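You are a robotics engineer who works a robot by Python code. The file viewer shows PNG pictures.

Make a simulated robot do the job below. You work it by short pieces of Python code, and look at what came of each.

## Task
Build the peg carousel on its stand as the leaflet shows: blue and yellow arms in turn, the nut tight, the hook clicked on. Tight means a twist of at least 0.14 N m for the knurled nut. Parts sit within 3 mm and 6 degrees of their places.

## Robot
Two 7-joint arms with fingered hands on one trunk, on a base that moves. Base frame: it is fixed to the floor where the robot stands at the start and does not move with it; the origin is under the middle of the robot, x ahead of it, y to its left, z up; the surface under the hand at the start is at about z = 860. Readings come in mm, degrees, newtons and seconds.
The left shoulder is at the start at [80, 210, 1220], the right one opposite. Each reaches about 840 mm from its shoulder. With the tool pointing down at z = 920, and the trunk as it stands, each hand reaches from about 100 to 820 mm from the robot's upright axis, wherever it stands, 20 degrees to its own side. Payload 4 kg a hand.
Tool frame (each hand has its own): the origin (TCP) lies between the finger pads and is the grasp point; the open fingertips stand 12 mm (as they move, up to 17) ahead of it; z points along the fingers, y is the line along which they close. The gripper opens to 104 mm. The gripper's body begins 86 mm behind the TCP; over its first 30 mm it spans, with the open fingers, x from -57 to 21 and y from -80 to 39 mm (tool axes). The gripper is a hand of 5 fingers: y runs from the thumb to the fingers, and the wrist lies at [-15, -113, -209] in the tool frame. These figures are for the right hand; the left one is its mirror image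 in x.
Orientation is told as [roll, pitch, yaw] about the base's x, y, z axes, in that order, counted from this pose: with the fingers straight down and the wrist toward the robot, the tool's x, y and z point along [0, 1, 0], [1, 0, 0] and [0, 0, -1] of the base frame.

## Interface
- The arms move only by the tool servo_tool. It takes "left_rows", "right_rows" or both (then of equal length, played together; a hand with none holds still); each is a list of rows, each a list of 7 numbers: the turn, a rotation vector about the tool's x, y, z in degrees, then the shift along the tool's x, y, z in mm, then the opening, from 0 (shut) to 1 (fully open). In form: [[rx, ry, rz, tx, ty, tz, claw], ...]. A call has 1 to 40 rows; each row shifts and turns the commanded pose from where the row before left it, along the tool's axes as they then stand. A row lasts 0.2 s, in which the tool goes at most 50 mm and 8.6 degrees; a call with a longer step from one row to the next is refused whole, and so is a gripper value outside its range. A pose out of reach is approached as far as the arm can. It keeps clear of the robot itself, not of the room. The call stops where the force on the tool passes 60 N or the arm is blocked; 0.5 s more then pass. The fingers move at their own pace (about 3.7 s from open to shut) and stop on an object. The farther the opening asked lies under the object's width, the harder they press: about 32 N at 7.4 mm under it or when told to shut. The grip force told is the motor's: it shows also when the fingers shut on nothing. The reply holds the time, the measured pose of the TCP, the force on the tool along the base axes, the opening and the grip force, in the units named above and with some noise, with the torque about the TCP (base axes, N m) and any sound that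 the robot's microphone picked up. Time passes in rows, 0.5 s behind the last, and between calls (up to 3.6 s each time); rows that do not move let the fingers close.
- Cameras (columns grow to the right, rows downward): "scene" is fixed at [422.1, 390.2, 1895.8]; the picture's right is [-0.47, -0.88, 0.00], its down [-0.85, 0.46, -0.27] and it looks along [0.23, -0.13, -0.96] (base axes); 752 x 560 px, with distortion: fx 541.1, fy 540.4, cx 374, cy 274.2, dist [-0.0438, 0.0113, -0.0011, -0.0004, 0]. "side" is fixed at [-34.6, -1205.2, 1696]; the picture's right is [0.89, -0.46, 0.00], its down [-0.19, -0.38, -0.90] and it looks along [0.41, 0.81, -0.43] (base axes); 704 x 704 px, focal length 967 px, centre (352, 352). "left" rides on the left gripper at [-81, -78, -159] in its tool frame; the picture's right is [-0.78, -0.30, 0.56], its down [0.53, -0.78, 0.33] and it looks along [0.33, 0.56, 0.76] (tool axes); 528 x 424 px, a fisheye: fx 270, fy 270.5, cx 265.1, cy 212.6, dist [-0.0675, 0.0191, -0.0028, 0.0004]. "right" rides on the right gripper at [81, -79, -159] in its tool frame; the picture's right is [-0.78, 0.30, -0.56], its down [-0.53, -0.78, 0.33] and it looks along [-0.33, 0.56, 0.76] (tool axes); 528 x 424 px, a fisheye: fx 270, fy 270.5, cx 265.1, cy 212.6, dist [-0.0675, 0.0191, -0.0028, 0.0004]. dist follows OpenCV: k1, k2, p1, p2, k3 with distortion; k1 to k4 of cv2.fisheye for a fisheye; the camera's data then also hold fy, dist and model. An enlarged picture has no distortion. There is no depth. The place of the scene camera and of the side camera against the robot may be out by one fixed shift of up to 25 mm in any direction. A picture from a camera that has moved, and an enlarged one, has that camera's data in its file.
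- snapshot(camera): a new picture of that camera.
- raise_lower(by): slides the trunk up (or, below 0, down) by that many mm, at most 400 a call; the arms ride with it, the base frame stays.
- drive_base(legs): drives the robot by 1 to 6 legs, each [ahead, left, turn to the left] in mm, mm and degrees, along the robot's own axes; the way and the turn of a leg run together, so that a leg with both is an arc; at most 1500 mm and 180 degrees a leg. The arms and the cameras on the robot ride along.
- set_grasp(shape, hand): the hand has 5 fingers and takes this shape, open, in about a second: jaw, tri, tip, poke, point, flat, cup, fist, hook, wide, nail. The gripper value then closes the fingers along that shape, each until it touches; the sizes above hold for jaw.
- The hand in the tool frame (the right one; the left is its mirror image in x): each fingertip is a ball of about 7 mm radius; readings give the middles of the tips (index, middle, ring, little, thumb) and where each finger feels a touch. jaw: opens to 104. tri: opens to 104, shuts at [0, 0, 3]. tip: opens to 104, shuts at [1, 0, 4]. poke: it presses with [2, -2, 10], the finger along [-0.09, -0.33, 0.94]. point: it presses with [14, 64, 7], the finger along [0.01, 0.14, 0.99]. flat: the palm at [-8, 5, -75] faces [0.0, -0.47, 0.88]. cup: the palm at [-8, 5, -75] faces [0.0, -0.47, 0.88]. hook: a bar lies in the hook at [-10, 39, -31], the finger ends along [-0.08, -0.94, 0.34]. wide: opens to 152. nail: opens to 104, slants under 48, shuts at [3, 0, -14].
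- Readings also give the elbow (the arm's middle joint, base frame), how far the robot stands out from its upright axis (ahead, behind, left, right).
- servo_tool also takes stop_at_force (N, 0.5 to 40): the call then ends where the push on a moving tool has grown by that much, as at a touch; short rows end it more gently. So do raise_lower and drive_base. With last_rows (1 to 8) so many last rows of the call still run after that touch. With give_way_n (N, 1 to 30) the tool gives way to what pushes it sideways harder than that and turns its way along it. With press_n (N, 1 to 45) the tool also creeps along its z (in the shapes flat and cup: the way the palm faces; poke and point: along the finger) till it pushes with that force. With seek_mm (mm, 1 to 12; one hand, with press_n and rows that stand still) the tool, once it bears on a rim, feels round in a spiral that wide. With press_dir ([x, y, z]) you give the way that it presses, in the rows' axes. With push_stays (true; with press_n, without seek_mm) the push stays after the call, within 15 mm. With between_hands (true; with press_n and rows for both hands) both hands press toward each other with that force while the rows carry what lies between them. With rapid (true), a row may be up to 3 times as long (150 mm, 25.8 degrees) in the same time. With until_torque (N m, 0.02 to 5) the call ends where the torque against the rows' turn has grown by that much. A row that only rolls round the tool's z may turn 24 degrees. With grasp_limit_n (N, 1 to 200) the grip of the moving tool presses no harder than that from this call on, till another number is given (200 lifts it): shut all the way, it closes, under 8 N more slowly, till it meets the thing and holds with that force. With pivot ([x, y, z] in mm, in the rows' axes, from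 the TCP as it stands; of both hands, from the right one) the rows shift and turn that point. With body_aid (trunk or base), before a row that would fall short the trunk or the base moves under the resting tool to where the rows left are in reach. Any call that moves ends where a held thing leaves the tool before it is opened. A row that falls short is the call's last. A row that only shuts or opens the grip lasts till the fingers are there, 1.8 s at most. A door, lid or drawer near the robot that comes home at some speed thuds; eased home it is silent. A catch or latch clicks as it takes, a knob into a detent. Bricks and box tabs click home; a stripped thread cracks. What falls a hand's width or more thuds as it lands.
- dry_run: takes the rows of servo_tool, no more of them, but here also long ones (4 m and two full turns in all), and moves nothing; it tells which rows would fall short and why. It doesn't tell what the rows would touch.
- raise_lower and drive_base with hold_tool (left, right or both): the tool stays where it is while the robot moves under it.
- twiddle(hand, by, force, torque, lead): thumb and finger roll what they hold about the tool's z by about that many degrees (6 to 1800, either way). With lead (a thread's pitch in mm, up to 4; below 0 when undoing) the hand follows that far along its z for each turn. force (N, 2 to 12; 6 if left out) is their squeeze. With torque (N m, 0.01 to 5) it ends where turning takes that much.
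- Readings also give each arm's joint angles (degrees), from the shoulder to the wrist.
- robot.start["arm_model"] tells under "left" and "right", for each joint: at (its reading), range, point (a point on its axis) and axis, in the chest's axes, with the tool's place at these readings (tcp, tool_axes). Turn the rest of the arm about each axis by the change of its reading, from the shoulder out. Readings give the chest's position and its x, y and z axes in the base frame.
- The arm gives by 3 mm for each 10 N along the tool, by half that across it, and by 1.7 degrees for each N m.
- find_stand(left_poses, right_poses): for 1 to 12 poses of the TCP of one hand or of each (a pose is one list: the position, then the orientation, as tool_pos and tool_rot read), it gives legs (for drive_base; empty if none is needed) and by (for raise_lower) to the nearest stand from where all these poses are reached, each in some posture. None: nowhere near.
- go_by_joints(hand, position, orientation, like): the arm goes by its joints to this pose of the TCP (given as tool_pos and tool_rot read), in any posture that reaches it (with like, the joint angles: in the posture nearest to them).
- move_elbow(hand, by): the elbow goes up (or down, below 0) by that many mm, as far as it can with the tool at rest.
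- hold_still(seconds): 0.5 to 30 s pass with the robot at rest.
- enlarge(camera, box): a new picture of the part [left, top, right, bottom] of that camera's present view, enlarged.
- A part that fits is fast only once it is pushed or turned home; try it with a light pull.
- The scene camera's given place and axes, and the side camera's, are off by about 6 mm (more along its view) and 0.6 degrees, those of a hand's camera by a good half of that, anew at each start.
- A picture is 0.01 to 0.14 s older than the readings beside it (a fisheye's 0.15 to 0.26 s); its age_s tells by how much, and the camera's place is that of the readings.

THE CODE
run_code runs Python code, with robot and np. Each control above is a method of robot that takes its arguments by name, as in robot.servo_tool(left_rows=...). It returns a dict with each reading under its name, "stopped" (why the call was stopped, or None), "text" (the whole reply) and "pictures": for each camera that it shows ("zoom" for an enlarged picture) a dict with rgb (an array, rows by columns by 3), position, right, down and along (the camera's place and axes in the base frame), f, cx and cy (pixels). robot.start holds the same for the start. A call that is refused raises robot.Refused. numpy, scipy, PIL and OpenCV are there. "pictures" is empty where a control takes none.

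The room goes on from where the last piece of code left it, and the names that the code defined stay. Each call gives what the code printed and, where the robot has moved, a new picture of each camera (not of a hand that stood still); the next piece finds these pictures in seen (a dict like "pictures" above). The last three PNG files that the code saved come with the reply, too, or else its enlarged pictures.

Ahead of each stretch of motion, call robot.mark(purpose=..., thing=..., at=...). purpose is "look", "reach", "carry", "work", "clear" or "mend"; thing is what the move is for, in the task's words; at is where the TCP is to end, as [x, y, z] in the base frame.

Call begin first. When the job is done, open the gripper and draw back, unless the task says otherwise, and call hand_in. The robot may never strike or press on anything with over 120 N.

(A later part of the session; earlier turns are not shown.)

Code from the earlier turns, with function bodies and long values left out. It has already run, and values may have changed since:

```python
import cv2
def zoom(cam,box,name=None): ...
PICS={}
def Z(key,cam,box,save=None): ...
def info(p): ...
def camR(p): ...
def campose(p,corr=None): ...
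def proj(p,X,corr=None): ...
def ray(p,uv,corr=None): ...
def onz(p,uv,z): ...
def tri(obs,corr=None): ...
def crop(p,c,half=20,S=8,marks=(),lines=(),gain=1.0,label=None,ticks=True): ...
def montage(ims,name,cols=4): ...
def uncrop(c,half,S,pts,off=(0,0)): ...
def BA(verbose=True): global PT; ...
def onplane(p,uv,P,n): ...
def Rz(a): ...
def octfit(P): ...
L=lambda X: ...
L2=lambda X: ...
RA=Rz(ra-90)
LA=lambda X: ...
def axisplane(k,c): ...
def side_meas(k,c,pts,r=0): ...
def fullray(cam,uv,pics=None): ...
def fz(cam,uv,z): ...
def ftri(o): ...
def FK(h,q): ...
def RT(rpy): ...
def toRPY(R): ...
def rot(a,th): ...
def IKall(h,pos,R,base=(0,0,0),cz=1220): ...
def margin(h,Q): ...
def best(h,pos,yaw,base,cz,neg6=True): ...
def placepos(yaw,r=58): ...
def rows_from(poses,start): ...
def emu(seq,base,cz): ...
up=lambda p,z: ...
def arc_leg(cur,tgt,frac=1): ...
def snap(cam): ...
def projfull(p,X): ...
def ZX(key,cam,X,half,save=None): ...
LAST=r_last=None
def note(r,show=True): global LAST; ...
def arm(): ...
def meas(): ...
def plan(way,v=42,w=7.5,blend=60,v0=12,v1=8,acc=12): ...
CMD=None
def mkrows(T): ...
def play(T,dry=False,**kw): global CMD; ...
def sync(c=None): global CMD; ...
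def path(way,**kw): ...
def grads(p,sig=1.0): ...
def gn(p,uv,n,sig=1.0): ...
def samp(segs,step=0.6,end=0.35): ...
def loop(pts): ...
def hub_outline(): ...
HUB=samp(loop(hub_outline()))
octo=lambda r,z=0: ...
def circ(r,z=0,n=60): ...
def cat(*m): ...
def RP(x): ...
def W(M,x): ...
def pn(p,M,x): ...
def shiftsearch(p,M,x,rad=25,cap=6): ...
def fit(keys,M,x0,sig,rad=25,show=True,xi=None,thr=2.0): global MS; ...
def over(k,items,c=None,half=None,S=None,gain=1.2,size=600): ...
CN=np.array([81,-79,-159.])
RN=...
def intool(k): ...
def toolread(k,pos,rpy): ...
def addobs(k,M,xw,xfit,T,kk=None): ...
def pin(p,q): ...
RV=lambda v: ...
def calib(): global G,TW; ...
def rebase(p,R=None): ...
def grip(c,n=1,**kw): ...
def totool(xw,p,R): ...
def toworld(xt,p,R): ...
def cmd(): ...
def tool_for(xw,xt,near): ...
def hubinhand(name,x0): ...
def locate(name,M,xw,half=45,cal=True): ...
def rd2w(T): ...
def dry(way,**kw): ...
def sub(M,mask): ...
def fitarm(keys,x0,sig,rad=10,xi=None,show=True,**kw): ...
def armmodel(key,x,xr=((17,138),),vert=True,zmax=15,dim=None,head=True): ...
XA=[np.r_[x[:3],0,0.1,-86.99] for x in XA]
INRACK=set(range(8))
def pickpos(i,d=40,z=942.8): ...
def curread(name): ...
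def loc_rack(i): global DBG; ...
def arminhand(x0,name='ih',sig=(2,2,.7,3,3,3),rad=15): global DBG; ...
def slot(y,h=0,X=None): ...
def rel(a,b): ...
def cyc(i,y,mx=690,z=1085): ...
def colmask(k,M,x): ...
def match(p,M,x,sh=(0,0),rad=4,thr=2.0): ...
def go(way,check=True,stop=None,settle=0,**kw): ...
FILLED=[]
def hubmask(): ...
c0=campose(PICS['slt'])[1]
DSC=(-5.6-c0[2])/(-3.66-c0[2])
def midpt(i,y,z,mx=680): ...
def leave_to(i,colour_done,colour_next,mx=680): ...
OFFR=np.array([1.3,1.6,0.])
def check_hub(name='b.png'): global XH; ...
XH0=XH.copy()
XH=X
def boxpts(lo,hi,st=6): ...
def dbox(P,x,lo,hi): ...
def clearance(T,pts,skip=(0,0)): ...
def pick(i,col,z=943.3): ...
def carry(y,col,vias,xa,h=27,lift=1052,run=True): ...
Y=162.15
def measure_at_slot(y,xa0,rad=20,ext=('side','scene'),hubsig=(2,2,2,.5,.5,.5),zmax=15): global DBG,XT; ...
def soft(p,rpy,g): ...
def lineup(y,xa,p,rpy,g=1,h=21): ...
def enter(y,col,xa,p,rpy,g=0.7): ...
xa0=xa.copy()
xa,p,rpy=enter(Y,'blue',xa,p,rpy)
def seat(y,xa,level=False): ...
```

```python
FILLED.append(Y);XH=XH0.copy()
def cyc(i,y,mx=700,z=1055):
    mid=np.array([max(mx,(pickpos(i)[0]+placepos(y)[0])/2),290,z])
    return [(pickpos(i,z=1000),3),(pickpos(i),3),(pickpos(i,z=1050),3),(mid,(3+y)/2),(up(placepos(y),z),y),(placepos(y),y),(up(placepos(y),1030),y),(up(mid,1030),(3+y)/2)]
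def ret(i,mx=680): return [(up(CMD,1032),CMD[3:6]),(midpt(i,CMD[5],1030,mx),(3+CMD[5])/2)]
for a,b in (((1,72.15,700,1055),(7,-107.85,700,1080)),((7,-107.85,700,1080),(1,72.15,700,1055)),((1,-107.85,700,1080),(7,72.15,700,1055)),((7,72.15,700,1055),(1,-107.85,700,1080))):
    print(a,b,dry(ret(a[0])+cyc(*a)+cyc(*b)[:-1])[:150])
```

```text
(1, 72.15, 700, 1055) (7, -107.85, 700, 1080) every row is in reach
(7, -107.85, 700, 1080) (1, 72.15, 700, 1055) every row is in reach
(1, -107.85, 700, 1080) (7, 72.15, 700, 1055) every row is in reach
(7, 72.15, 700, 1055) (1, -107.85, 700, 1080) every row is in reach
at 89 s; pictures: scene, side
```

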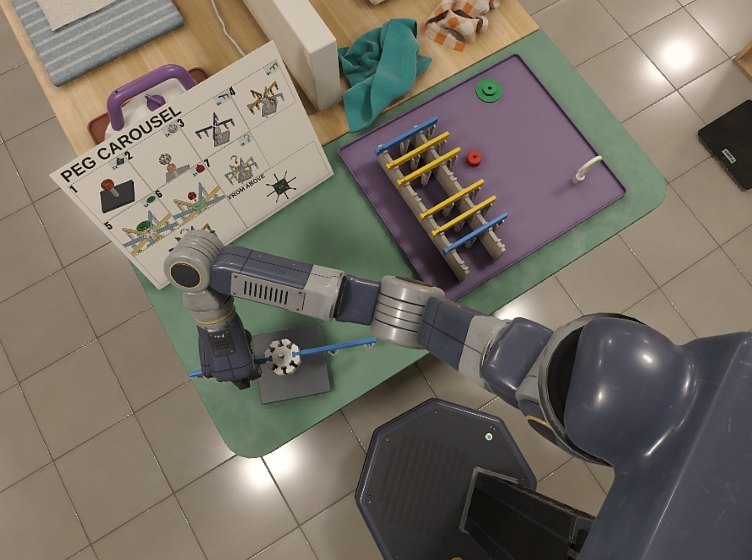

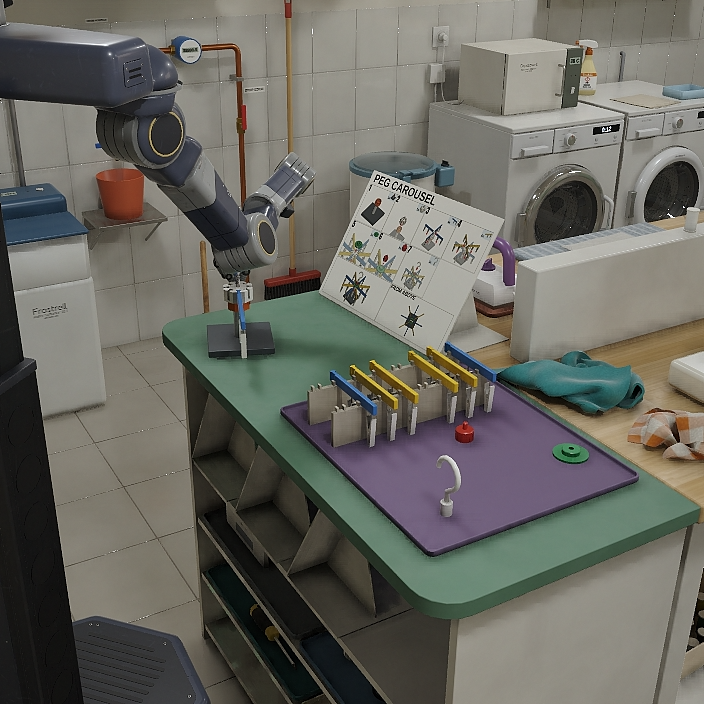

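```python
def loc_rack(i,g=0.7):
    ZX('rk','right',XA[i][:3]+RA@[15,8,0],70);k=intool('rk');Tr=curread('rk');x0=totool(XA[i],*Tr)
    Ms=[armmodel(k,x0,xr=((24,32),))]
    for j in (i-1,i+1):
        if j in INRACK:
            m=armmodel(k,totool(XA[j],*Tr),xr=((24,32),));Ms.append((m[0]+RP(XA[i]).T@(XA[j][:3]-XA[i][:3]),m[1]))
    M=cat(*Ms);x=fit(k,M,x0,[2,2,1.5,.2,.2,.2],rad=20)
    if len(Ms)==1: c0=campose(PICS[k])[1];x[:3]=c0+(x[:3]-c0)*(x0[2]-0.6-c0[2])/(x[2]-c0[2])
    p,rpy=tool_for(XA[i],x,CMD[5]);print('TCP',p,rpy,'-read',p-Tr[0],'-cmd',p-CMD[:3])
    if np.linalg.norm(p-Tr[0])>5: raise RuntimeError('bad fit')
    soft(p,rpy,g)
def leave_to(i,colour_done,colour_next,mx=680):
    y=CMD[5]
    robot.mark(purpose='clear',thing=colour_done+' arm',at=[float(v) for v in up(CMD,1030)])
    grip(0.17)
    robot.mark(purpose='reach',thing=colour_next+' arm',at=[float(v) for v in pickpos(i)])
    off=0.7*(OFFR-(CMD[:3]-np.array(LAST['right_tool_pos'])))
    go([(up(CMD,1032),CMD[3:6],0.17),(midpt(i,y,1030,mx),(y+3)/2,0.15),(pickpos(i,z=1000)-off,3,0.14),(pickpos(i,z=964)-off,3,0.14)],v=45,w=8,blend=[22,150,28],v0=8,v1=3,acc=10,settle=2);arm()
    CMD[:3]+=off
    loc_rack(i)
leave_to(1,'blue','blue')
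XH=check_hub()
xg=pick(1,'blue',942.8)
def predict(xg):
    x=xg.copy();x[:3]=c0+(x[:3]-c0)*DSC;x[1]=0.6;x[2]-=0.6;x[3]=177.1;x[4]=-1.0;x[5]=-179.3;return x
Y=-107.85;xp=predict(xg);print(xp)
carry(Y,'blue',[(680,300,1088,-45)],xp,h=28)
xa,p,rpy=measure_at_slot(Y,xp)
```

```text
t 90.7 pos [609.7, 526.2, 978.6] rot [-0.3, -2.6, 163.1] F [-0.1, -0.3, 0.0] T [-0.01, 0.01, 0.01] w 15.6 g 0.0 stop None right joints allow a turn about the tool's z of: [300.0, -80.0]
   right_mean force [0.14, 0.87, 0.46]
t 96.5 pos [638.2, 90.5, 966.1] rot [-0.4, 0.4, 3.5] F [0.0, 0.3, 0.6] T [0.05, 0.0, 0.0] w 13.4 g 0.1 stop None right joints allow a turn about the tool's z of: [100.0, -80.0]
   right_mean force [-0.1, 0.28, 0.15]
q [85.9, -9.5, -3.1, 114.8, 23.3, -77.3, -41.3] elbow [302.9, 244.7, 1076.8] chest [153.0, 293.0, 1370.0] tips [[8.4, 14.3, 3.9], [-9.6, 14.2, 3.5], [-25.6, -6.7, -56.9], [-35.7, -8.9, -62.1], [-0.1, -16.0, 2.8]]
['rkt'] [  40.05   -0.88   22.24 -179.68   -0.48 -179.72] [('388/412', 0.15)]
TCP [638.22  91.63 968.38] [-0.38  0.33  3.29] -read [-1.57  0.16  2.82] -cmd [1.2  0.16 4.38]
['hs', 'hi'] [597.99 475.72 983.13   0.72  -0.09 -17.81] [('509/518', 0.1), ('64/518', 0.49)]
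-18 [ 0.03  0.14  1.02 -0.26 -0.93 -0.19]
162 [-0.07 -0.12  0.19  0.55  0.09  0.33]
t 98.1 pos [636.3, 90.4, 940.9] rot [-0.1, 0.1, 3.0] F [-1.4, 1.0, 1.9] T [-0.04, -0.05, -0.01] w 13.5 g 0.0 stop None right joints allow a turn about the tool's z of: [110.0, -90.0]
   right_touch [None, [-8.4, 35.5, -3.8], None, None, None]
t 99.4 pos [636.8, 90.1, 941.1] rot [0.0, 0.3, 3.0] F [-2.3, -0.6, 0.9] T [0.03, 0.0, 0.02] w 1.0 g 11.7 stop None right joints allow a turn about the tool's z of: [110.0, -90.0]
   right_mean force [-1.01, 0.25, 0.64]
   right_touch [[8.7, 2.9, 5.0], [-8.7, 2.8, 3.6], None, None, [0.4, -5.0, 4.5]]
['iht'] [ 38.6    0.42  -2.66 178.68  -0.02 179.78] [('228/276', 0.13)]
[  39.09    0.6    -5.21  177.1    -1.   -179.3 ]
24 {'hub': (10, 23.75), 'stud': (15, 22.0), 'placed-17': (20, 16.25), 'placed162': (22, 23.75), 'rail': (16, 3.0)}
t 106.3 pos [542.0, 491.5, 1006.6] rot [-1.1, -2.3, -106.8] F [0.5, 0.0, 0.2] T [-0.01, 0.01, -0.01] w 0.0 g 12.0 stop None right joints allow a turn about the tool's z of: [40.0, -220.0]
   right_mean force [-0.2, 0.25, -0.26]
   right_touch [[8.2, 4.2, 4.2], [-8.1, 4.7, 4.2], None, None, [0.0, -3.7, 3.9]]
q [-51.9, 74.3, 100.6, 64.8, -106.1, -103.3, 136.0] elbow [302.6, 483.4, 1294.2] chest [152.1, 295.0, 1369.4] tips [[9.0, 8.0, 4.2], [-7.9, 8.5, 3.6], [-25.9, -3.2, -65.9], [-37.6, -5.5, -71.2], [-1.0, -8.9, 4.4]]
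['slt'] [  38.75    0.37   -3.26  179.73   -1.13 -180.71] [('240/276', 0.12)]
['slt'] [  55.29   -0.16   23.13 -177.66    1.04    0.88] [('428/438', 0.14)]
TCP [ 545.63  492.2  1007.19] [  -0.97   -1.61 -106.94] -read [ 0.26 -0.4   1.28] [0.06 0.63 0.06] -cmd [ 3.91  0.   -1.01] [-0.04  0.56  0.18]
HANDCAM arm in slot frame [-1.19 -1.41 28.59  2.04  0.03  1.59]
['slw', 'side', 'scene'] [ 583.49  481.53 1011.76    2.      0.1   163.67] [('239/276', 0.23), ('348/360', 0.11), ('174/191', 0.17)]
ALL arm in slot frame [-1.2  -1.46 28.65  2.72 -0.01  1.49]
in hand [  39.24   -0.69   -5.26 -179.59   -1.09  179.39]
at 106 s; pictures: scene, right, side, b.png, a.png
```

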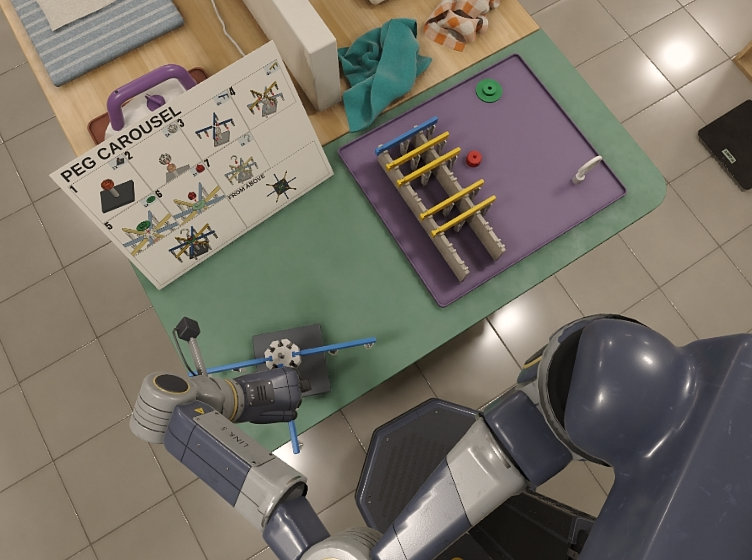

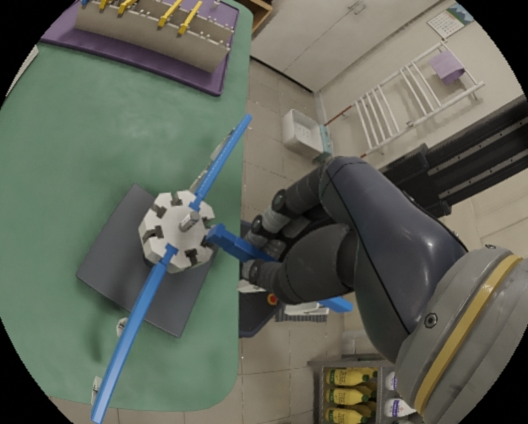

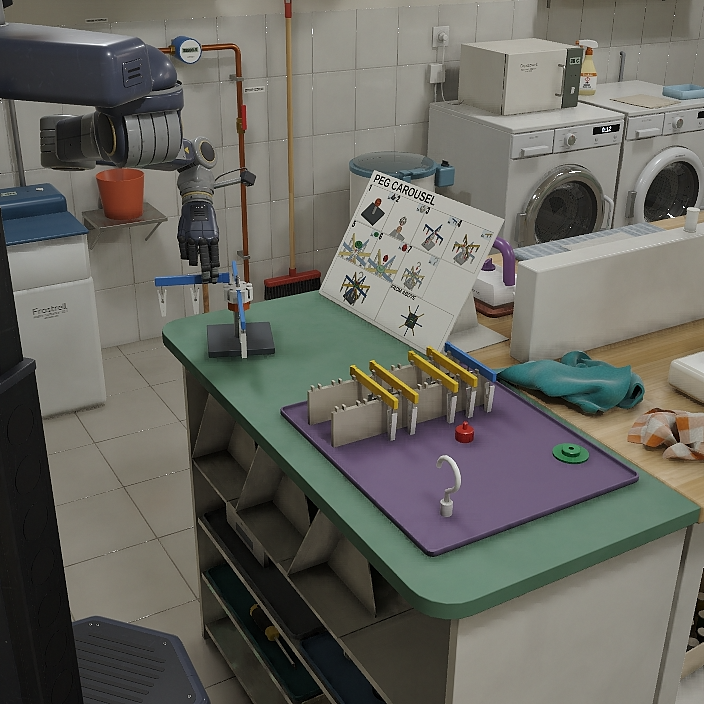

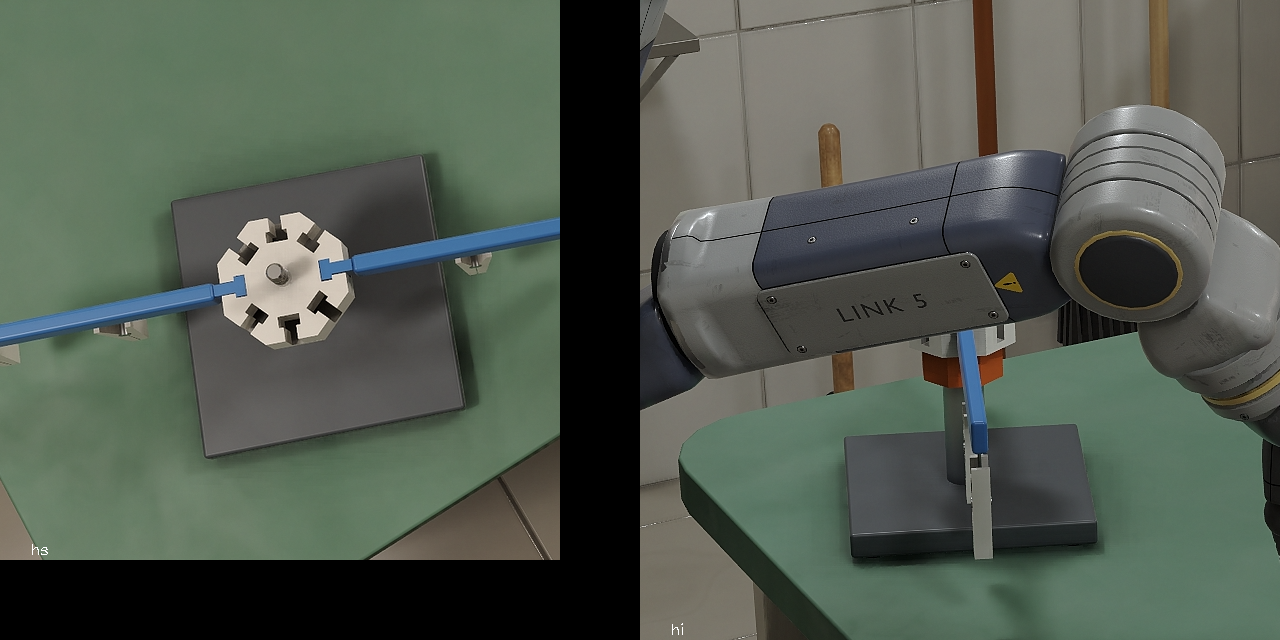

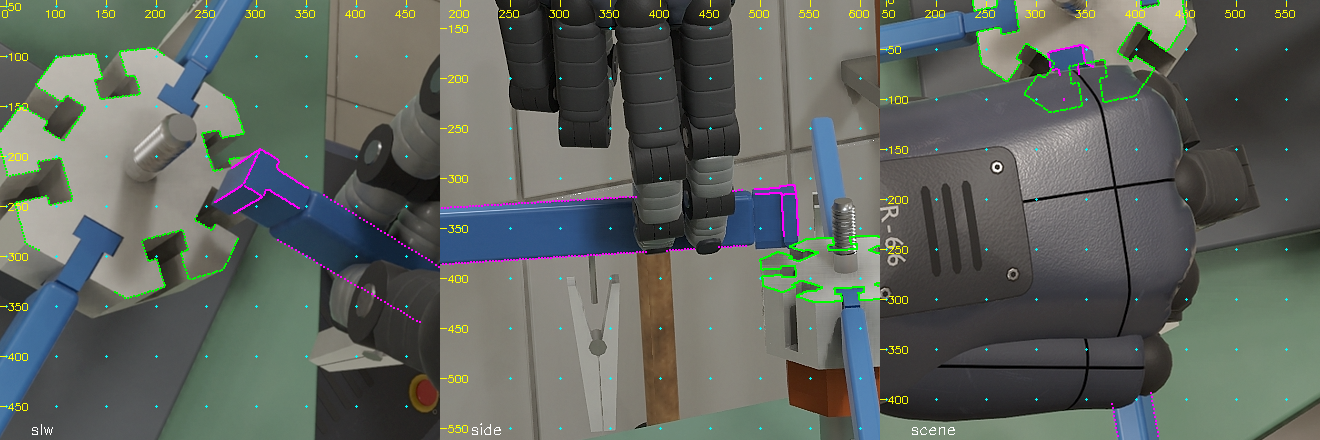

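```python
def refit_hub(cams=('scene','side'),x0=None,sig=(.5,.5,.5,1,1,1)):
    for c in cams: ZX(c,c,XH[:3],60)
    return fit(list(cams),sub(HUB,hubmask()),XH if x0 is None else x0,sig,rad=6)
XH=refit_hub()
xa,p,rpy=measure_at_slot(Y,xa)
xa,p,rpy=lineup(Y,xa,p,rpy)
def offs(y,xa,p,rpy): return rel(toworld(xa,p,RT(rpy)),slot(y))
xa0=xa.copy()
if np.abs(offs(Y,xa,p,rpy)[:2]).max()<1.6: xa,p,rpy=enter(Y,'blue',xa,p,rpy)
```

```text
['scene', 'side'] [598.   475.69 982.89   0.15  -0.   -17.84] [('396/518', 0.15), ('478/518', 0.12)]
['slt'] [  38.76    0.35   -3.29 -180.28   -1.13  179.28] [('237/276', 0.12)]
['slt'] [  55.28   -0.14   23.17 -177.71    1.03    0.88] [('429/439', 0.14)]
TCP [ 545.77  492.42 1007.06] [  -1.06   -2.13 -106.96] -read [ 0.39 -0.18  1.15] [-0.03  0.11  0.03] -cmd [ 4.04  0.22 -1.14] [-0.13  0.04  0.15]
HANDCAM arm in slot frame [-1.2  -1.42 28.65  1.98  0.03  1.6 ]
['slw', 'side', 'scene'] [ 583.64  481.77 1011.61    2.23    0.03  163.78] [('234/276', 0.17), ('350/361', 0.14), ('177/195', 0.14)]
ALL arm in slot frame [-1.19 -1.46 28.72  2.37  0.02  1.63]
in hand [  39.24   -0.7    -5.3  -179.89   -1.12  179.25]
t 107.8 pos [539.7, 491.5, 998.8] rot [-0.8, 0.0, -108.4] F [0.7, -0.3, 0.3] T [0.01, 0.02, 0.0] w 0.0 g 12.6 stop None right joints allow a turn about the tool's z of: [50.0, -230.0]
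   right_mean force [0.28, 0.25, -0.06]
   right_touch [[8.8, 4.8, 4.3], [-8.0, 4.1, 3.7], None, None, [-0.4, -4.0, 4.3]]
['slt'] [  38.75    0.43   -3.05 -180.35   -1.3   179.11] [('243/276', 0.11)]
['slt'] [  56.44   -0.62   15.9  -179.98    0.94   -0.82] [('414/432', 0.13)]
TCP [544.58 493.05 999.7 ] [  -0.94    0.11 -108.66] -read [0.94 0.26 1.08] [-0.1   0.14 -0.03] -cmd [0.02 0.39 0.36] [ 0.18 -0.13 -0.07]
HANDCAM arm in slot frame [ 0.12 -0.22 21.18 -0.33  0.36  0.07]
['slw', 'side', 'scene'] [ 582.06  481.08 1004.25   -0.02    0.26  162.15] [('234/276', 0.14), ('345/360', 0.17), ('184/201', 0.18)]
ALL arm in slot frame [ 0.1  -0.3  21.36  0.13  0.26 -0.01]
in hand [  39.26   -0.66   -5.19 -179.89   -1.2   179.19]
t 109.6 pos [539.8, 490.0, 990.2] rot [-1.1, -0.1, -108.4] F [0.9, 1.1, 0.3] T [-0.04, -0.01, 0.03] w 0.0 g 11.7 stop None right joints allow a turn about the tool's z of: [50.0, -240.0]
   right_touch [[9.2, 3.8, 4.5], [-9.6, 3.9, 3.6], None, None, [0.5, -4.2, 3.3]]
['slt'] [  38.39    0.77   -3.61 -180.6    -2.06  179.99] [('243/276', 0.11)]
['slt'] [  56.27   -1.3     7.06 -179.56    1.46   -1.49] [('427/434', 0.13)]
TCP [544.68 493.06 991.37] [  -1.44   -0.33 -109.33] -read [1.8  1.53 0.71] [-0.29 -0.3  -0.69] -cmd [0.11 0.3  0.85] [-0.25 -0.56 -0.68]
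HANDCAM arm in slot frame [ 0.35  0.51 13.05 -0.13  0.61 -1.47]
['slw', 'side', 'scene'] [581.1  480.22 995.87   0.77   1.48 159.91] [('207/276', 0.52), ('342/362', 0.22), ('144/172', 0.48)]
ALL arm in slot frame [ 0.75  0.84 12.99  0.91  1.48 -2.24]
in hand [  38.5     0.09   -5.48 -179.58   -2.92 -179.23]
at 110 s; pictures: scene, right, side, a.png
```

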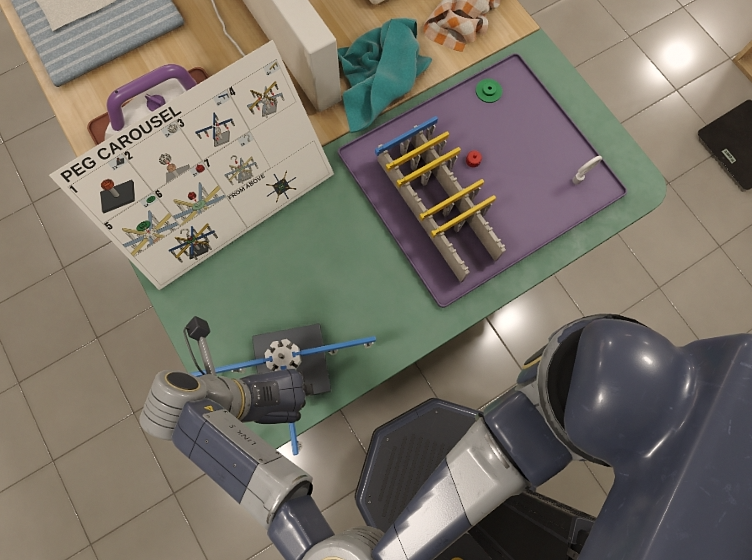

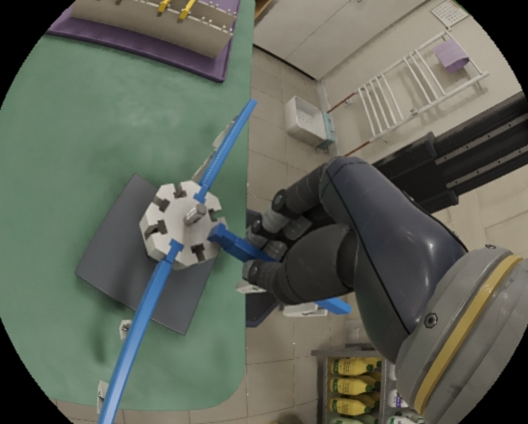

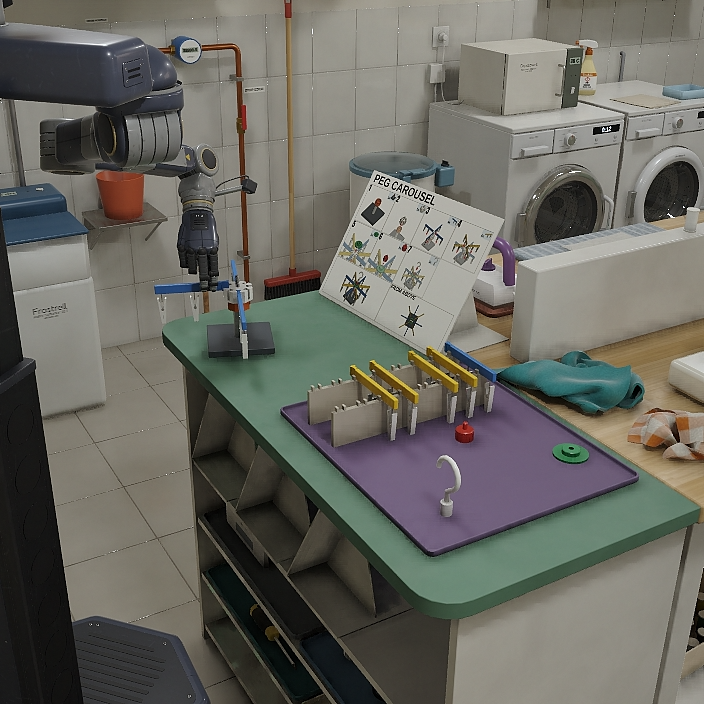

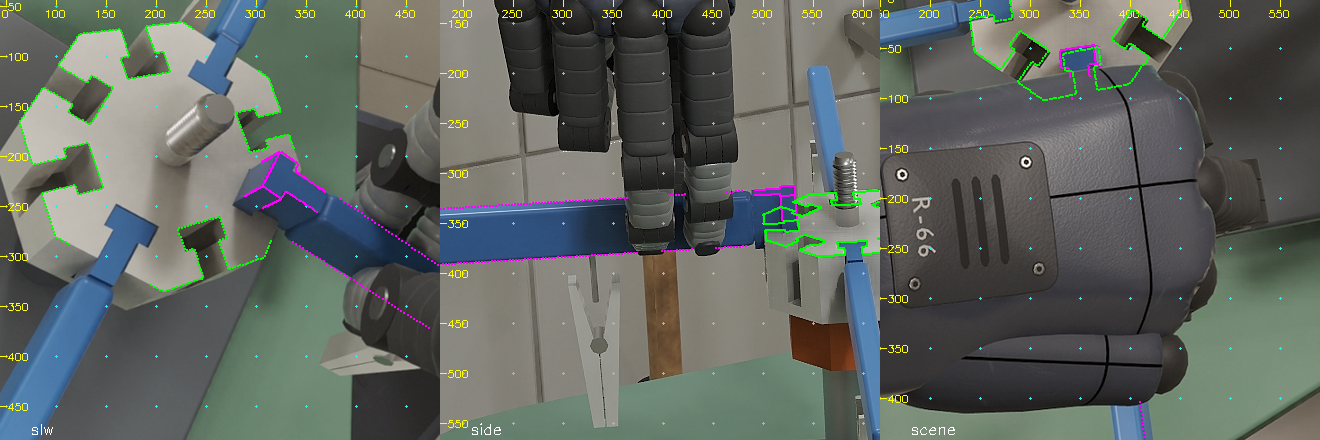

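```python
CMD[:3]+=np.array([-0.2,-0.5,0.3])
seat(Y,xa0)
```

```text
t 112.0 pos [540.0, 491.5, 976.9] rot [-1.1, 0.0, -108.4] F [0.0, -0.1, 0.3] T [0.01, -0.06, 0.02] w 0.0 g 11.5 stop None right joints allow a turn about the tool's z of: [40.0, -240.0]
   right_mean force [-0.56, -0.16, 0.3]
   right_touch [[9.8, 3.2, 4.7], [-7.5, 4.6, 4.4], None, None, [0.9, -3.7, 4.2]]
['scene', 'side'] [598.08 475.98 982.86   0.15  -0.07 -17.24] [('453/518', 0.15), ('491/518', 0.12)]
at 112 s; pictures: scene, right, side, a.png
```

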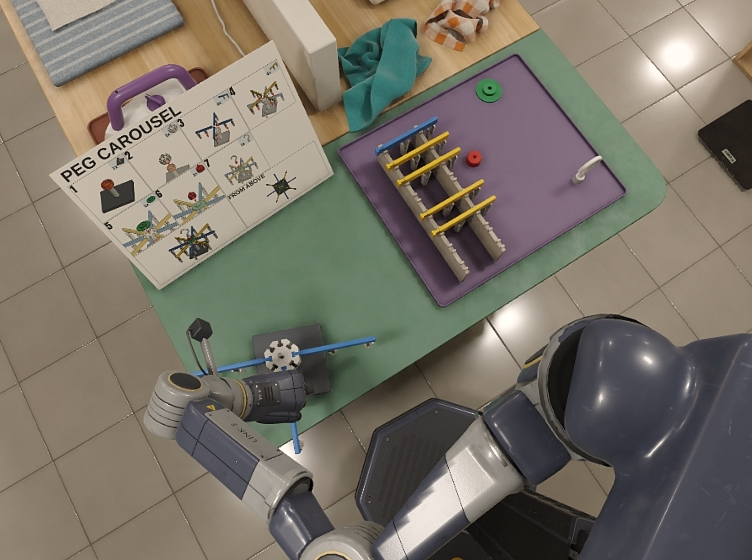

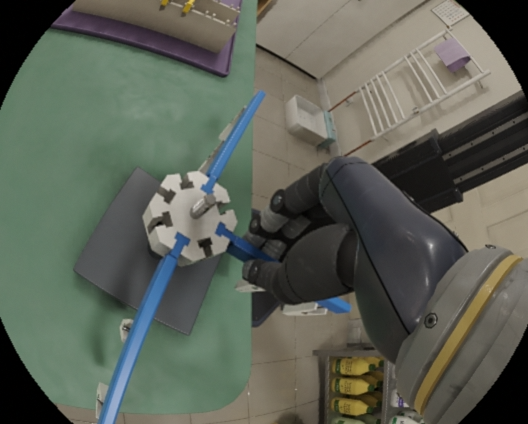

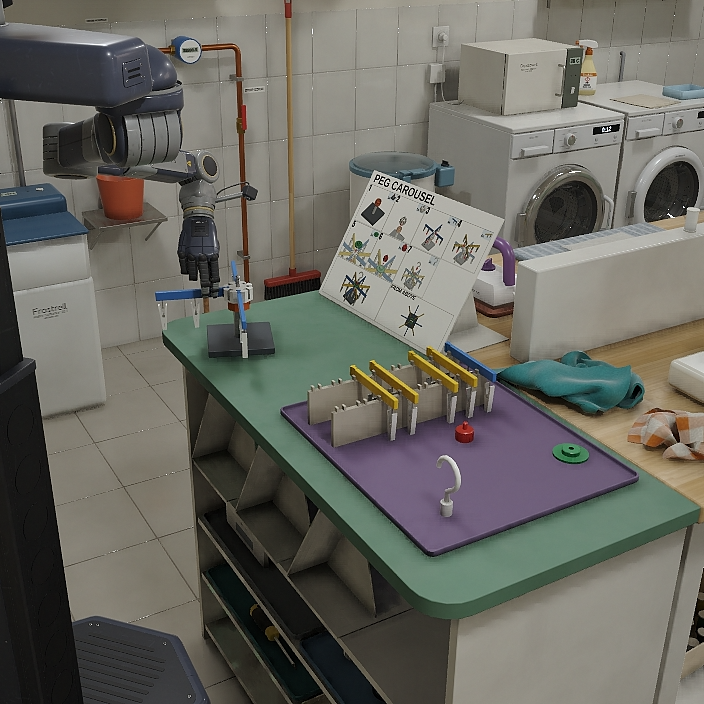

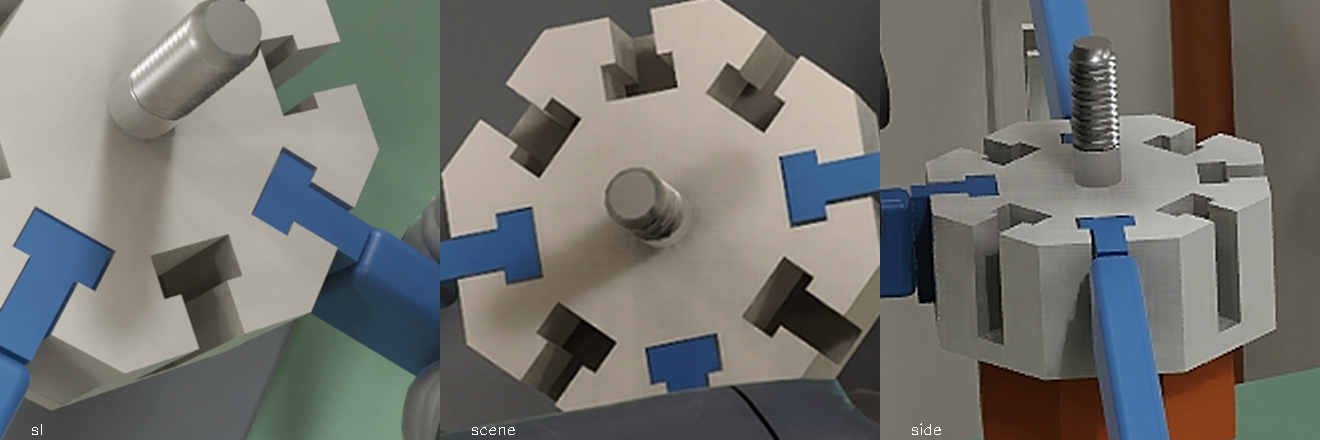

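```python
FILLED.append(Y)
leave_to(7,'blue','blue')
XH=check_hub()
xg=pick(7,'blue',942.8)
def predict(xg):
    x=xg.copy();x[:3]=c0+(x[:3]-c0)*DSC;x[1]+=0.3;x[2]-=0.5;x[4]=-1.0;return x
Y=72.15;xp=predict(xg);print(xp)
carry(Y,'blue',[(745,305,1052,45)],xp,h=28)
XH=refit_hub()
xa,p,rpy=measure_at_slot(Y,xp)
```

```text
t 113.5 pos [540.0, 491.5, 976.6] rot [-1.3, -0.2, -108.4] F [-0.5, 0.3, 0.6] T [-0.02, 0.02, -0.02] w 18.3 g 0.1 stop None right joints allow a turn about the tool's z of: [40.0, -240.0]
   right_mean force [0.0, -0.06, 0.14]
t 119.1 pos [876.2, 103.9, 963.6] rot [0.1, -0.1, 3.2] F [-0.7, 0.6, 0.3] T [-0.01, 0.06, 0.01] w 15.4 g 0.1 stop None right joints allow a turn about the tool's z of: [120.0, -80.0]
   right_mean force [-0.04, 0.06, 0.01]
q [21.7, 53.2, 81.8, 71.0, -21.3, -63.0, -59.1] elbow [568.6, 309.8, 1185.9] chest [153.8, 293.8, 1370.1] tips [[8.8, 14.1, 4.1], [-8.8, 14.9, 4.6], [-25.5, -6.5, -56.5], [-36.0, -8.5, -62.5], [1.1, -15.0, 3.5]]
['rkt'] [ 40.68  -0.59  17.88 180.    -0.1  179.94] [('397/412', 0.14)]
TCP [877.24 103.31 963.83] [0.   0.   2.95] -read [-0.94 -0.52  0.62] -cmd [ 0.58 -0.65 -0.17]
['hs', 'hi'] [596.11 476.48 983.83   0.17  -3.54 -17.92] [('438/445', 0.15), ('407/445', 0.16)]
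-18 [-0.09  0.29 -0.03 -0.02 -0.2  -0.09]
162 [-0.1   0.09  0.38 -8.9  -1.64  0.3 ]
-108 [-0.08  0.5   0.21 -2.61  1.78  0.15]
t 120.5 pos [874.8, 103.6, 942.7] rot [0.1, -0.1, 3.2] F [-0.1, -0.1, 0.2] T [0.02, 0.04, 0.0] w 15.4 g 0.0 stop None right joints allow a turn about the tool's z of: [120.0, -80.0]
t 121.8 pos [875.1, 103.6, 942.8] rot [0.1, -0.2, 3.2] F [0.7, 0.2, 0.1] T [0.01, 0.0, -0.02] w 4.9 g 12.0 stop None right joints allow a turn about the tool's z of: [120.0, -80.0]
   right_mean force [0.71, -0.13, 0.1]
   right_touch [[8.8, 3.3, 4.1], [-8.0, 4.0, 3.6], None, None, [0.2, -4.3, 1.8]]
['iht'] [ 39.38   1.4   -1.47 178.61   0.42 179.86] [('233/276', 0.1)]
[ 39.86   0.67  -3.94 178.61  -1.   179.86]
19 {'hub': (8, 19.0), 'stud': (12, 17.75), 'placed-17': (17, 19.0), 'placed162': (19, 19.0), 'rack6': (24, 7.5), 'rail': (15, 4.25)}
t 127.2 pos [642.7, 456.6, 1012.7] rot [-4.4, -1.7, 71.9] F [0.0, 0.3, 0.6] T [-0.01, -0.01, 0.02] w 5.0 g 12.0 stop None right joints allow a turn about the tool's z of: [70.0, -100.0]
   right_mean force [-0.32, 0.12, -0.22]
   right_touch [[8.2, 2.8, 3.9], [-8.3, 4.5, 2.5], None, None, [-0.6, -3.7, 3.4]]
q [-50.2, 42.2, 92.9, 107.4, -5.5, -89.4, -78.7] elbow [318.6, 399.0, 1146.2] chest [153.3, 294.2, 1370.8] tips [[8.5, 8.1, 4.0], [-8.8, 8.9, 3.1], [-25.4, -4.7, -64.6], [-37.2, -5.7, -71.3], [-0.1, -9.9, 2.0]]
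['scene', 'side'] [596.1  476.45 983.76   0.17  -3.61 -17.95] [('414/445', 0.17), ('424/445', 0.14)]
['slt'] [ 39.02  -1.44  -3.03 177.42  -0.63 177.01] [('242/276', 0.13)]
['slt'] [ 55.89   0.88  25.15 178.39  -0.88 179.53] [('346/360', 0.11)]
TCP [ 646.57  457.85 1013.15] [-4.48 -1.81 71.7 ] -read [ 0.25 -0.18  0.72] [-0.04 -0.08  0.04] -cmd [-0.11  0.27  1.13] [ 0.06 -0.24 -0.34]
HANDCAM arm in slot frame [-0.83 -4.29 30.27 -1.01 -0.32  2.51]
['slw', 'side', 'scene'] [ 608.62  468.5  1013.86   -0.76   -3.89  -15.75] [('241/276', 0.21), ('320/394', 0.19), ('47/200', 0.17)]
ALL arm in slot frame [-0.49 -3.62 29.15 -0.79 -0.28  2.2 ]
in hand [ 39.19  -1.78  -3.84 177.63  -0.66 177.33]
at 127 s; pictures: scene, right, side, b.png, a.png
```

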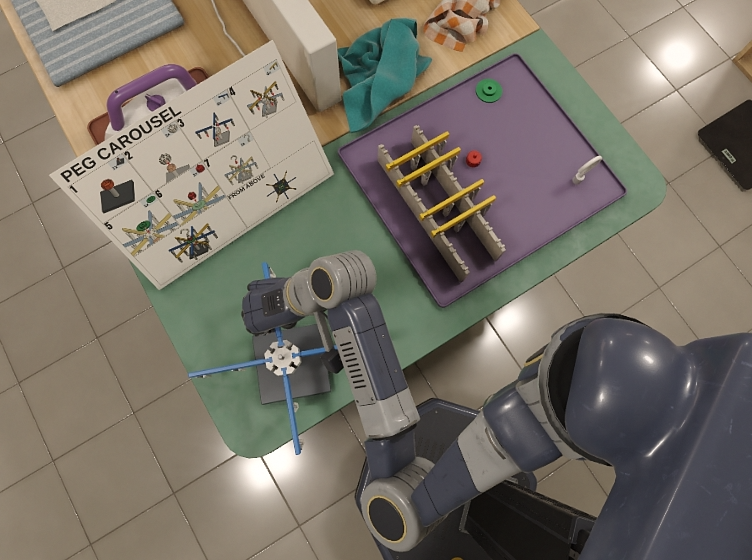

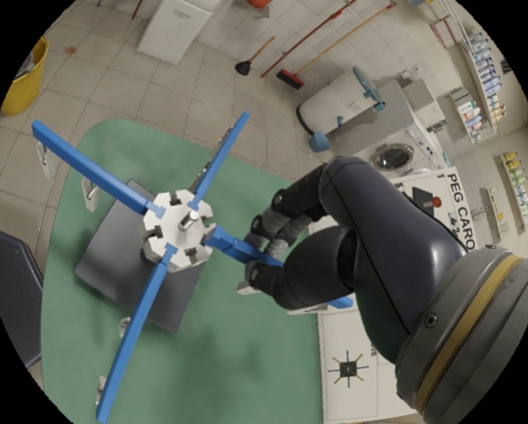

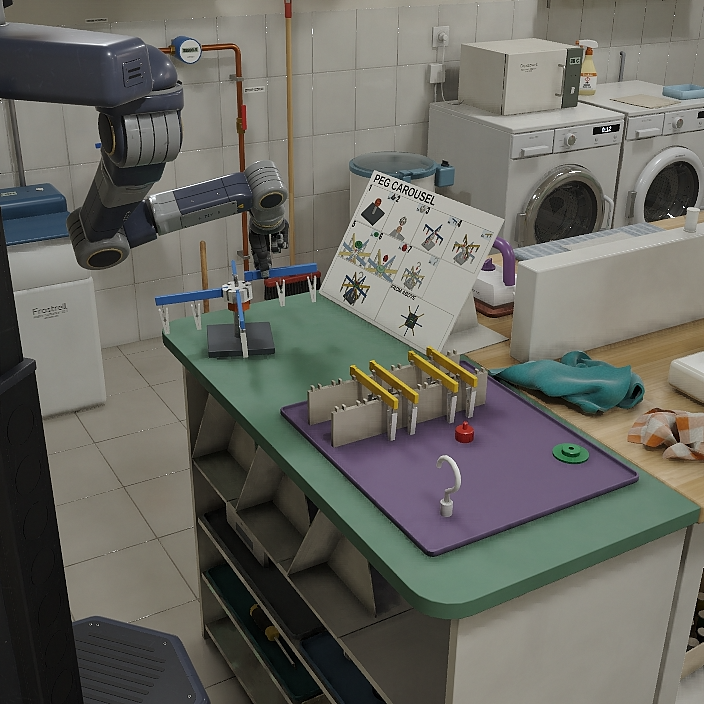

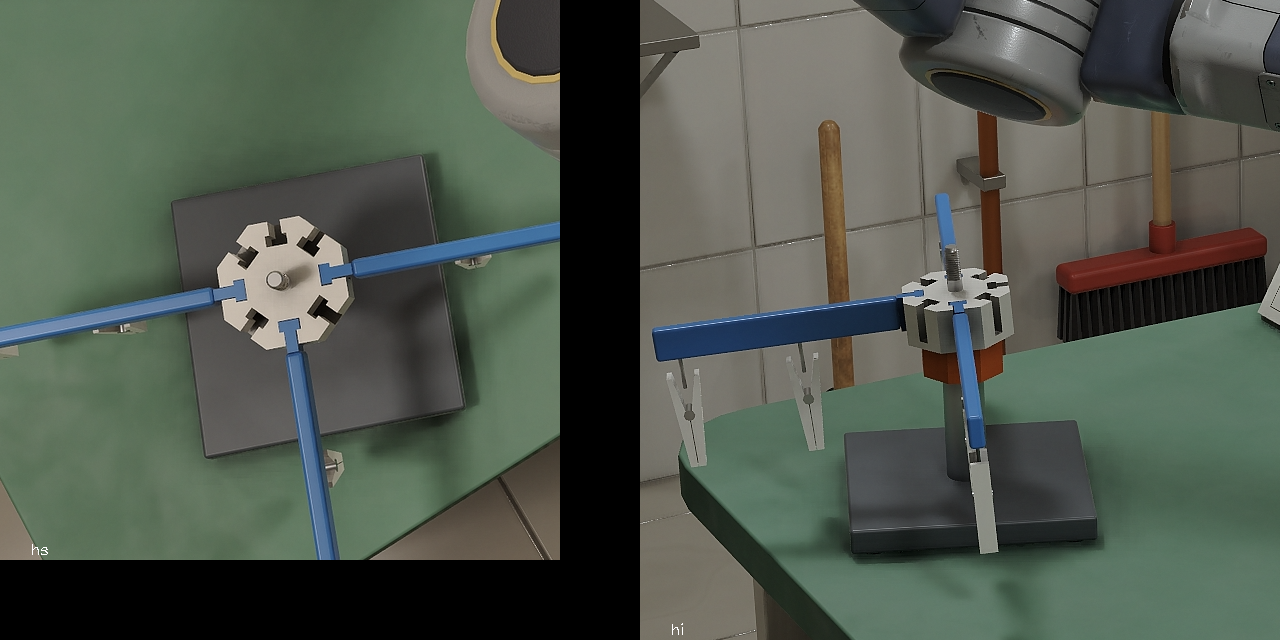

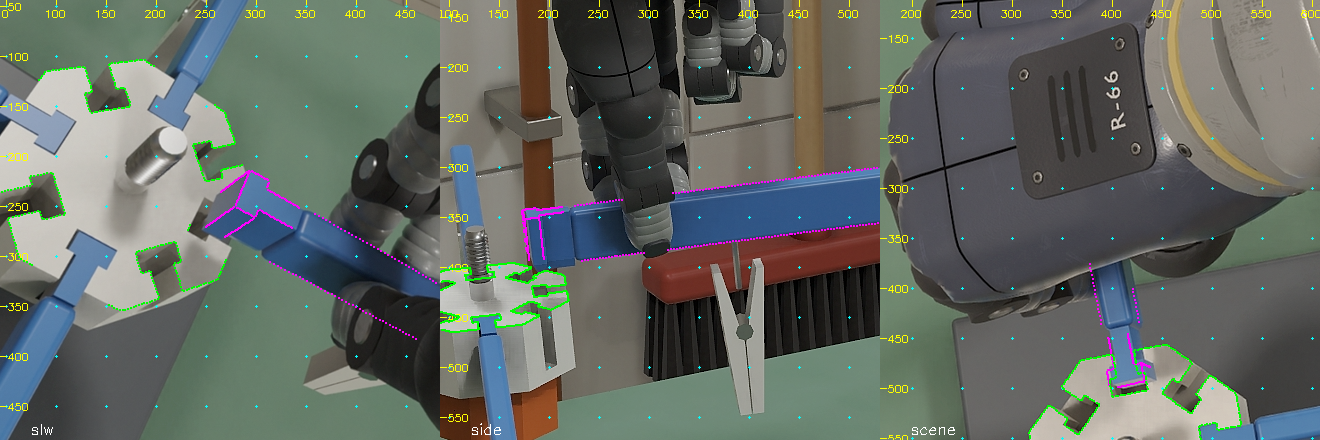

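```python
X2=toworld(xa,p,RT(rpy))
Ms=[colmask(c,armmodel(c,X2),X2) for c in ('side','scene')]
X3=fit(['side','scene'],Ms,X2,[1,1,1,2,2,2],rad=15);print(rel(X3,slot(Y)),totool(X3,p,RT(rpy)))
montage([over(c,[(m,X3),(HUB,XH)],c=proj(PICS[c],X3[:3]),half=h_,size=560) for c,m,h_ in zip(('side','scene','slw'),Ms+[armmodel('slw',X3,xr=((17,60),))],(56,70,70))],'a.png')
```

```text
['side', 'scene'] [ 609.27  467.47 1014.26   -1.28   -3.74  -15.36] [('382/411', 0.19), ('200/214', 0.13)]
[ 0.46 -4.4  29.5  -1.28 -0.12  2.58] [ 38.23  -2.55  -4.2  177.15  -0.83 176.95]
at 127 s; pictures: a.png
```

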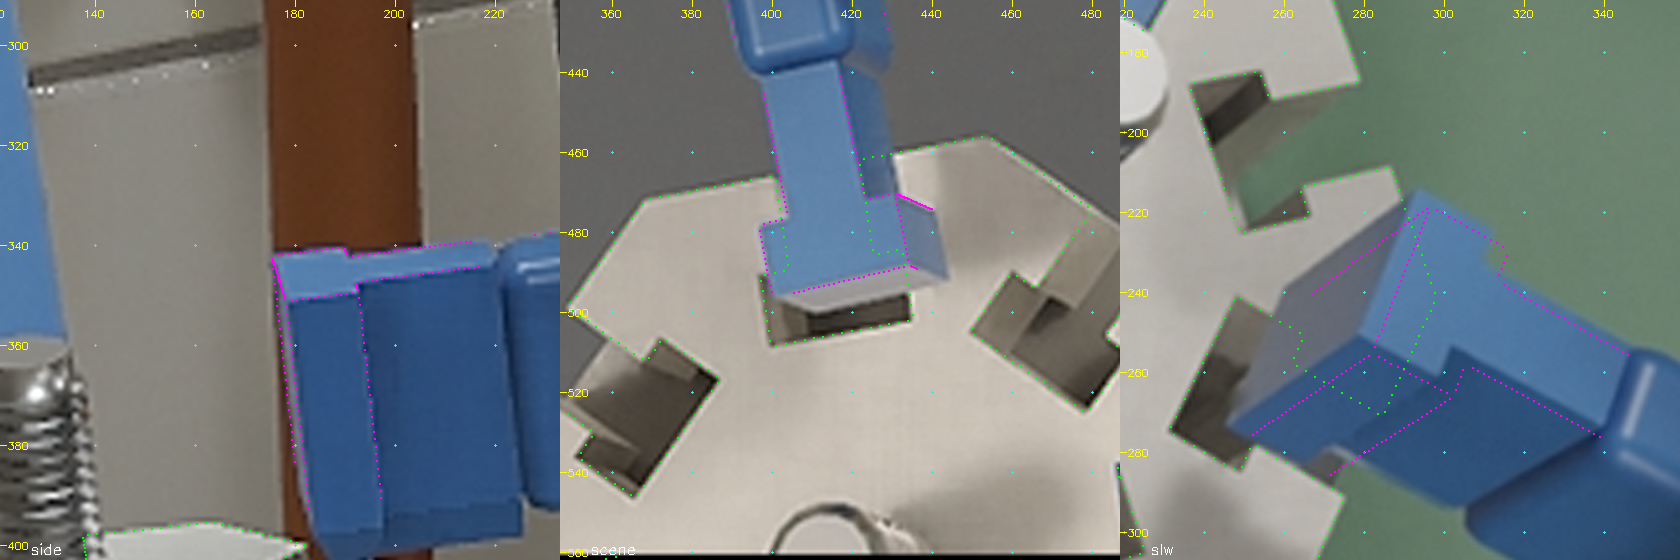

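```python
def measure_at_slot(y,xa0,rad=20,ext=('side','scene'),hubsig=(2,2,2,.5,.5,.5),zmax=15):
    global DBG,XT
    Xw=toworld(xa0,*cmd());kw=dict(xr=((17,60),),zmax=max(zmax,1),vert=zmax>2)
    ZX('sl','right',(Xw[:3]+RP(Xw)@[25,0,0]+XH[:3])/2,75);k=intool('sl');Tr=curread('sl')
    xf=fitarm(k,xa0,(3,3,3,3,3,3),rad=20,show=False,**kw);xf=fitarm(k,xf,(3,3,3,3,3,3),rad=0,**kw)
    xa=xf.copy();xa[:3]=c0+(xf[:3]-c0)*DSC
    box=np.array([[a,b,c] for a in (-.5,80) for b in (-5,5) for c in (.5,-20.5)])@RP(xa).T+xa[:3]
    hull=cv2.convexHull(proj(PICS[k],box).astype(np.float32));x0=totool(XH,*Tr)
    Mh=sub(HUB,hubmask()&np.array([cv2.pointPolygonTest(hull,(float(u),float(v)),True)<-3 for u,v in proj(PICS[k],W(HUB,x0)[0])]))
    XT=fit(k,Mh,x0,hubsig,rad=rad)
    p,rpy=tool_for(XH,XT,CMD[5]);print('TCP',p,rpy,'-read',p-Tr[0],(rpy-toRPY(Tr[1])+180)%360-180,'-cmd',p-CMD[:3],rpy-CMD[3:6])
    Xw=toworld(xa,p,RT(rpy));print('HANDCAM arm in slot frame',rel(Xw,slot(y)))
    ks=[];Ms=[]
    for c in ext:
        ZX(c,c,Xw[:3]+RP(Xw)@[55,0,-10],60);m=colmask(c,armmodel(c,Xw,zmax=kw['zmax'],vert=kw['vert']),Xw)
        if len(m[0])>70: ks.append(c);Ms.append(m)
    X2=Xw
    if ks:
        X2=fit(ks,Ms,Xw,[1,1,.7,.3,.3,1],rad=10,show=False);X2=fit(ks,Ms,Xw,[1,1,.7,.3,.3,1],rad=0,xi=X2);print('EXT arm in slot frame',rel(X2,slot(y)))
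        d=X2[:3]-Xw[:3]
        if np.linalg.norm(d)<2.2: p=p+0.5*d
    montage([over(k,[(armmodel(k,xa,**kw),xa),(Mh,XT)],c=(264,264),half=200,S=1)]+[over(c,[(m,X2),(HUB,XH)],c=proj(PICS[c],X2[:3]+RP(X2)@[10,0,-8]),half=100,S=2) for c,m in zip(ks,Ms)],'a.png')
    return xa,p,rpy
xa,p,rpy=measure_at_slot(Y,xa)
xa,p,rpy=lineup(Y,xa,p,rpy)
xa0=xa.copy()
if np.abs(offs(Y,xa,p,rpy)[:2]).max()<1.6: xa,p,rpy=enter(Y,'blue',xa,p,rpy)
```

```text
['slt'] [ 38.99  -1.54  -3.17 177.39  -0.64 177.01] [('244/276', 0.13)]
['slt'] [ 55.86   0.78  25.01 178.38  -0.87 179.54] [('348/362', 0.1)]
TCP [ 646.58  457.96 1013.  ] [-4.47 -1.82 71.71] -read [ 0.26 -0.08  0.57] [-0.03 -0.08  0.05] -cmd [-0.1   0.38  0.99] [ 0.06 -0.25 -0.33]
HANDCAM arm in slot frame [-0.84 -4.3  30.26 -1.03 -0.31  2.53]
['side', 'scene'] [ 609.27  467.41 1014.28   -1.18   -3.73  -15.36] [('366/390', 0.19), ('170/181', 0.11)]
EXT arm in slot frame [ 0.48 -4.45 29.52 -1.19 -0.12  2.58]
t 128.7 pos [645.2, 459.3, 1002.8] rot [-4.1, -2.8, 69.7] F [0.4, 0.5, -1.1] T [-0.01, 0.02, 0.02] w 5.0 g 12.0 stop None right joints allow a turn about the tool's z of: [70.0, -50.0]
   right_mean force [0.18, -0.04, -0.44]
   right_touch [[9.4, 3.6, 4.4], [-8.5, 3.9, 3.1], None, None, [0.8, -4.7, 3.1]]
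['slt'] [ 39.02  -1.49  -3.1  177.46  -0.72 176.95] [('242/276', 0.11)]
['slt'] [ 56.24  -3.76  15.53 177.46  -0.75 177.31] [('330/343', 0.12)]
TCP [ 648.54  459.83 1003.56] [-4.23 -2.91 69.54] -read [ 0.78 -1.17  0.92] [-0.03 -0.09  0.08] -cmd [-0.26 -0.21 -0.05] [-0.13  0.08  0.3 ]
HANDCAM arm in slot frame [-0.22 -0.43 20.81 -0.01 -0.05  0.36]
['side', 'scene'] [ 610.61  471.77 1004.94   -0.09   -3.54  -17.53] [('381/410', 0.2), ('208/220', 0.14)]
EXT arm in slot frame [-0.18  0.07 20.18 -0.23  0.07  0.41]
t 130.5 pos [645.4, 458.4, 995.4] rot [-4.1, -2.6, 69.3] F [-0.4, 0.2, -0.7] T [-0.04, 0.02, 0.0] w 4.8 g 12.0 stop None right joints allow a turn about the tool's z of: [70.0, -100.0]
   right_touch [[8.9, 3.1, 4.3], [-9.9, 3.8, 2.7], None, None, [-0.1, -4.4, 3.2]]
['slt'] [ 38.68  -1.78  -2.63 178.33  -1.05 176.37] [('247/276', 0.09)]
['slt'] [ 56.34  -3.95   7.74 177.63  -0.9  176.79] [('348/358', 0.1)]
TCP [649.2  459.67 995.93] [-4.36 -2.78 69.01] -read [ 0.49 -0.26  0.72] [-0.15 -0.09 -0.  ] -cmd [-0.14 -0.11  1.18] [-0.18  0.15 -0.17]
HANDCAM arm in slot frame [ 0.28 -0.3  12.59  0.69  0.14  0.43]
['side', 'scene'] [611.59 470.94 996.6    0.68  -3.25 -17.44] [('396/410', 0.26), ('230/258', 0.18)]
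EXT arm in slot frame [ 0.48 -0.44 11.79  0.55  0.36  0.51]
at 131 s; pictures: scene, right, side, a.png
```

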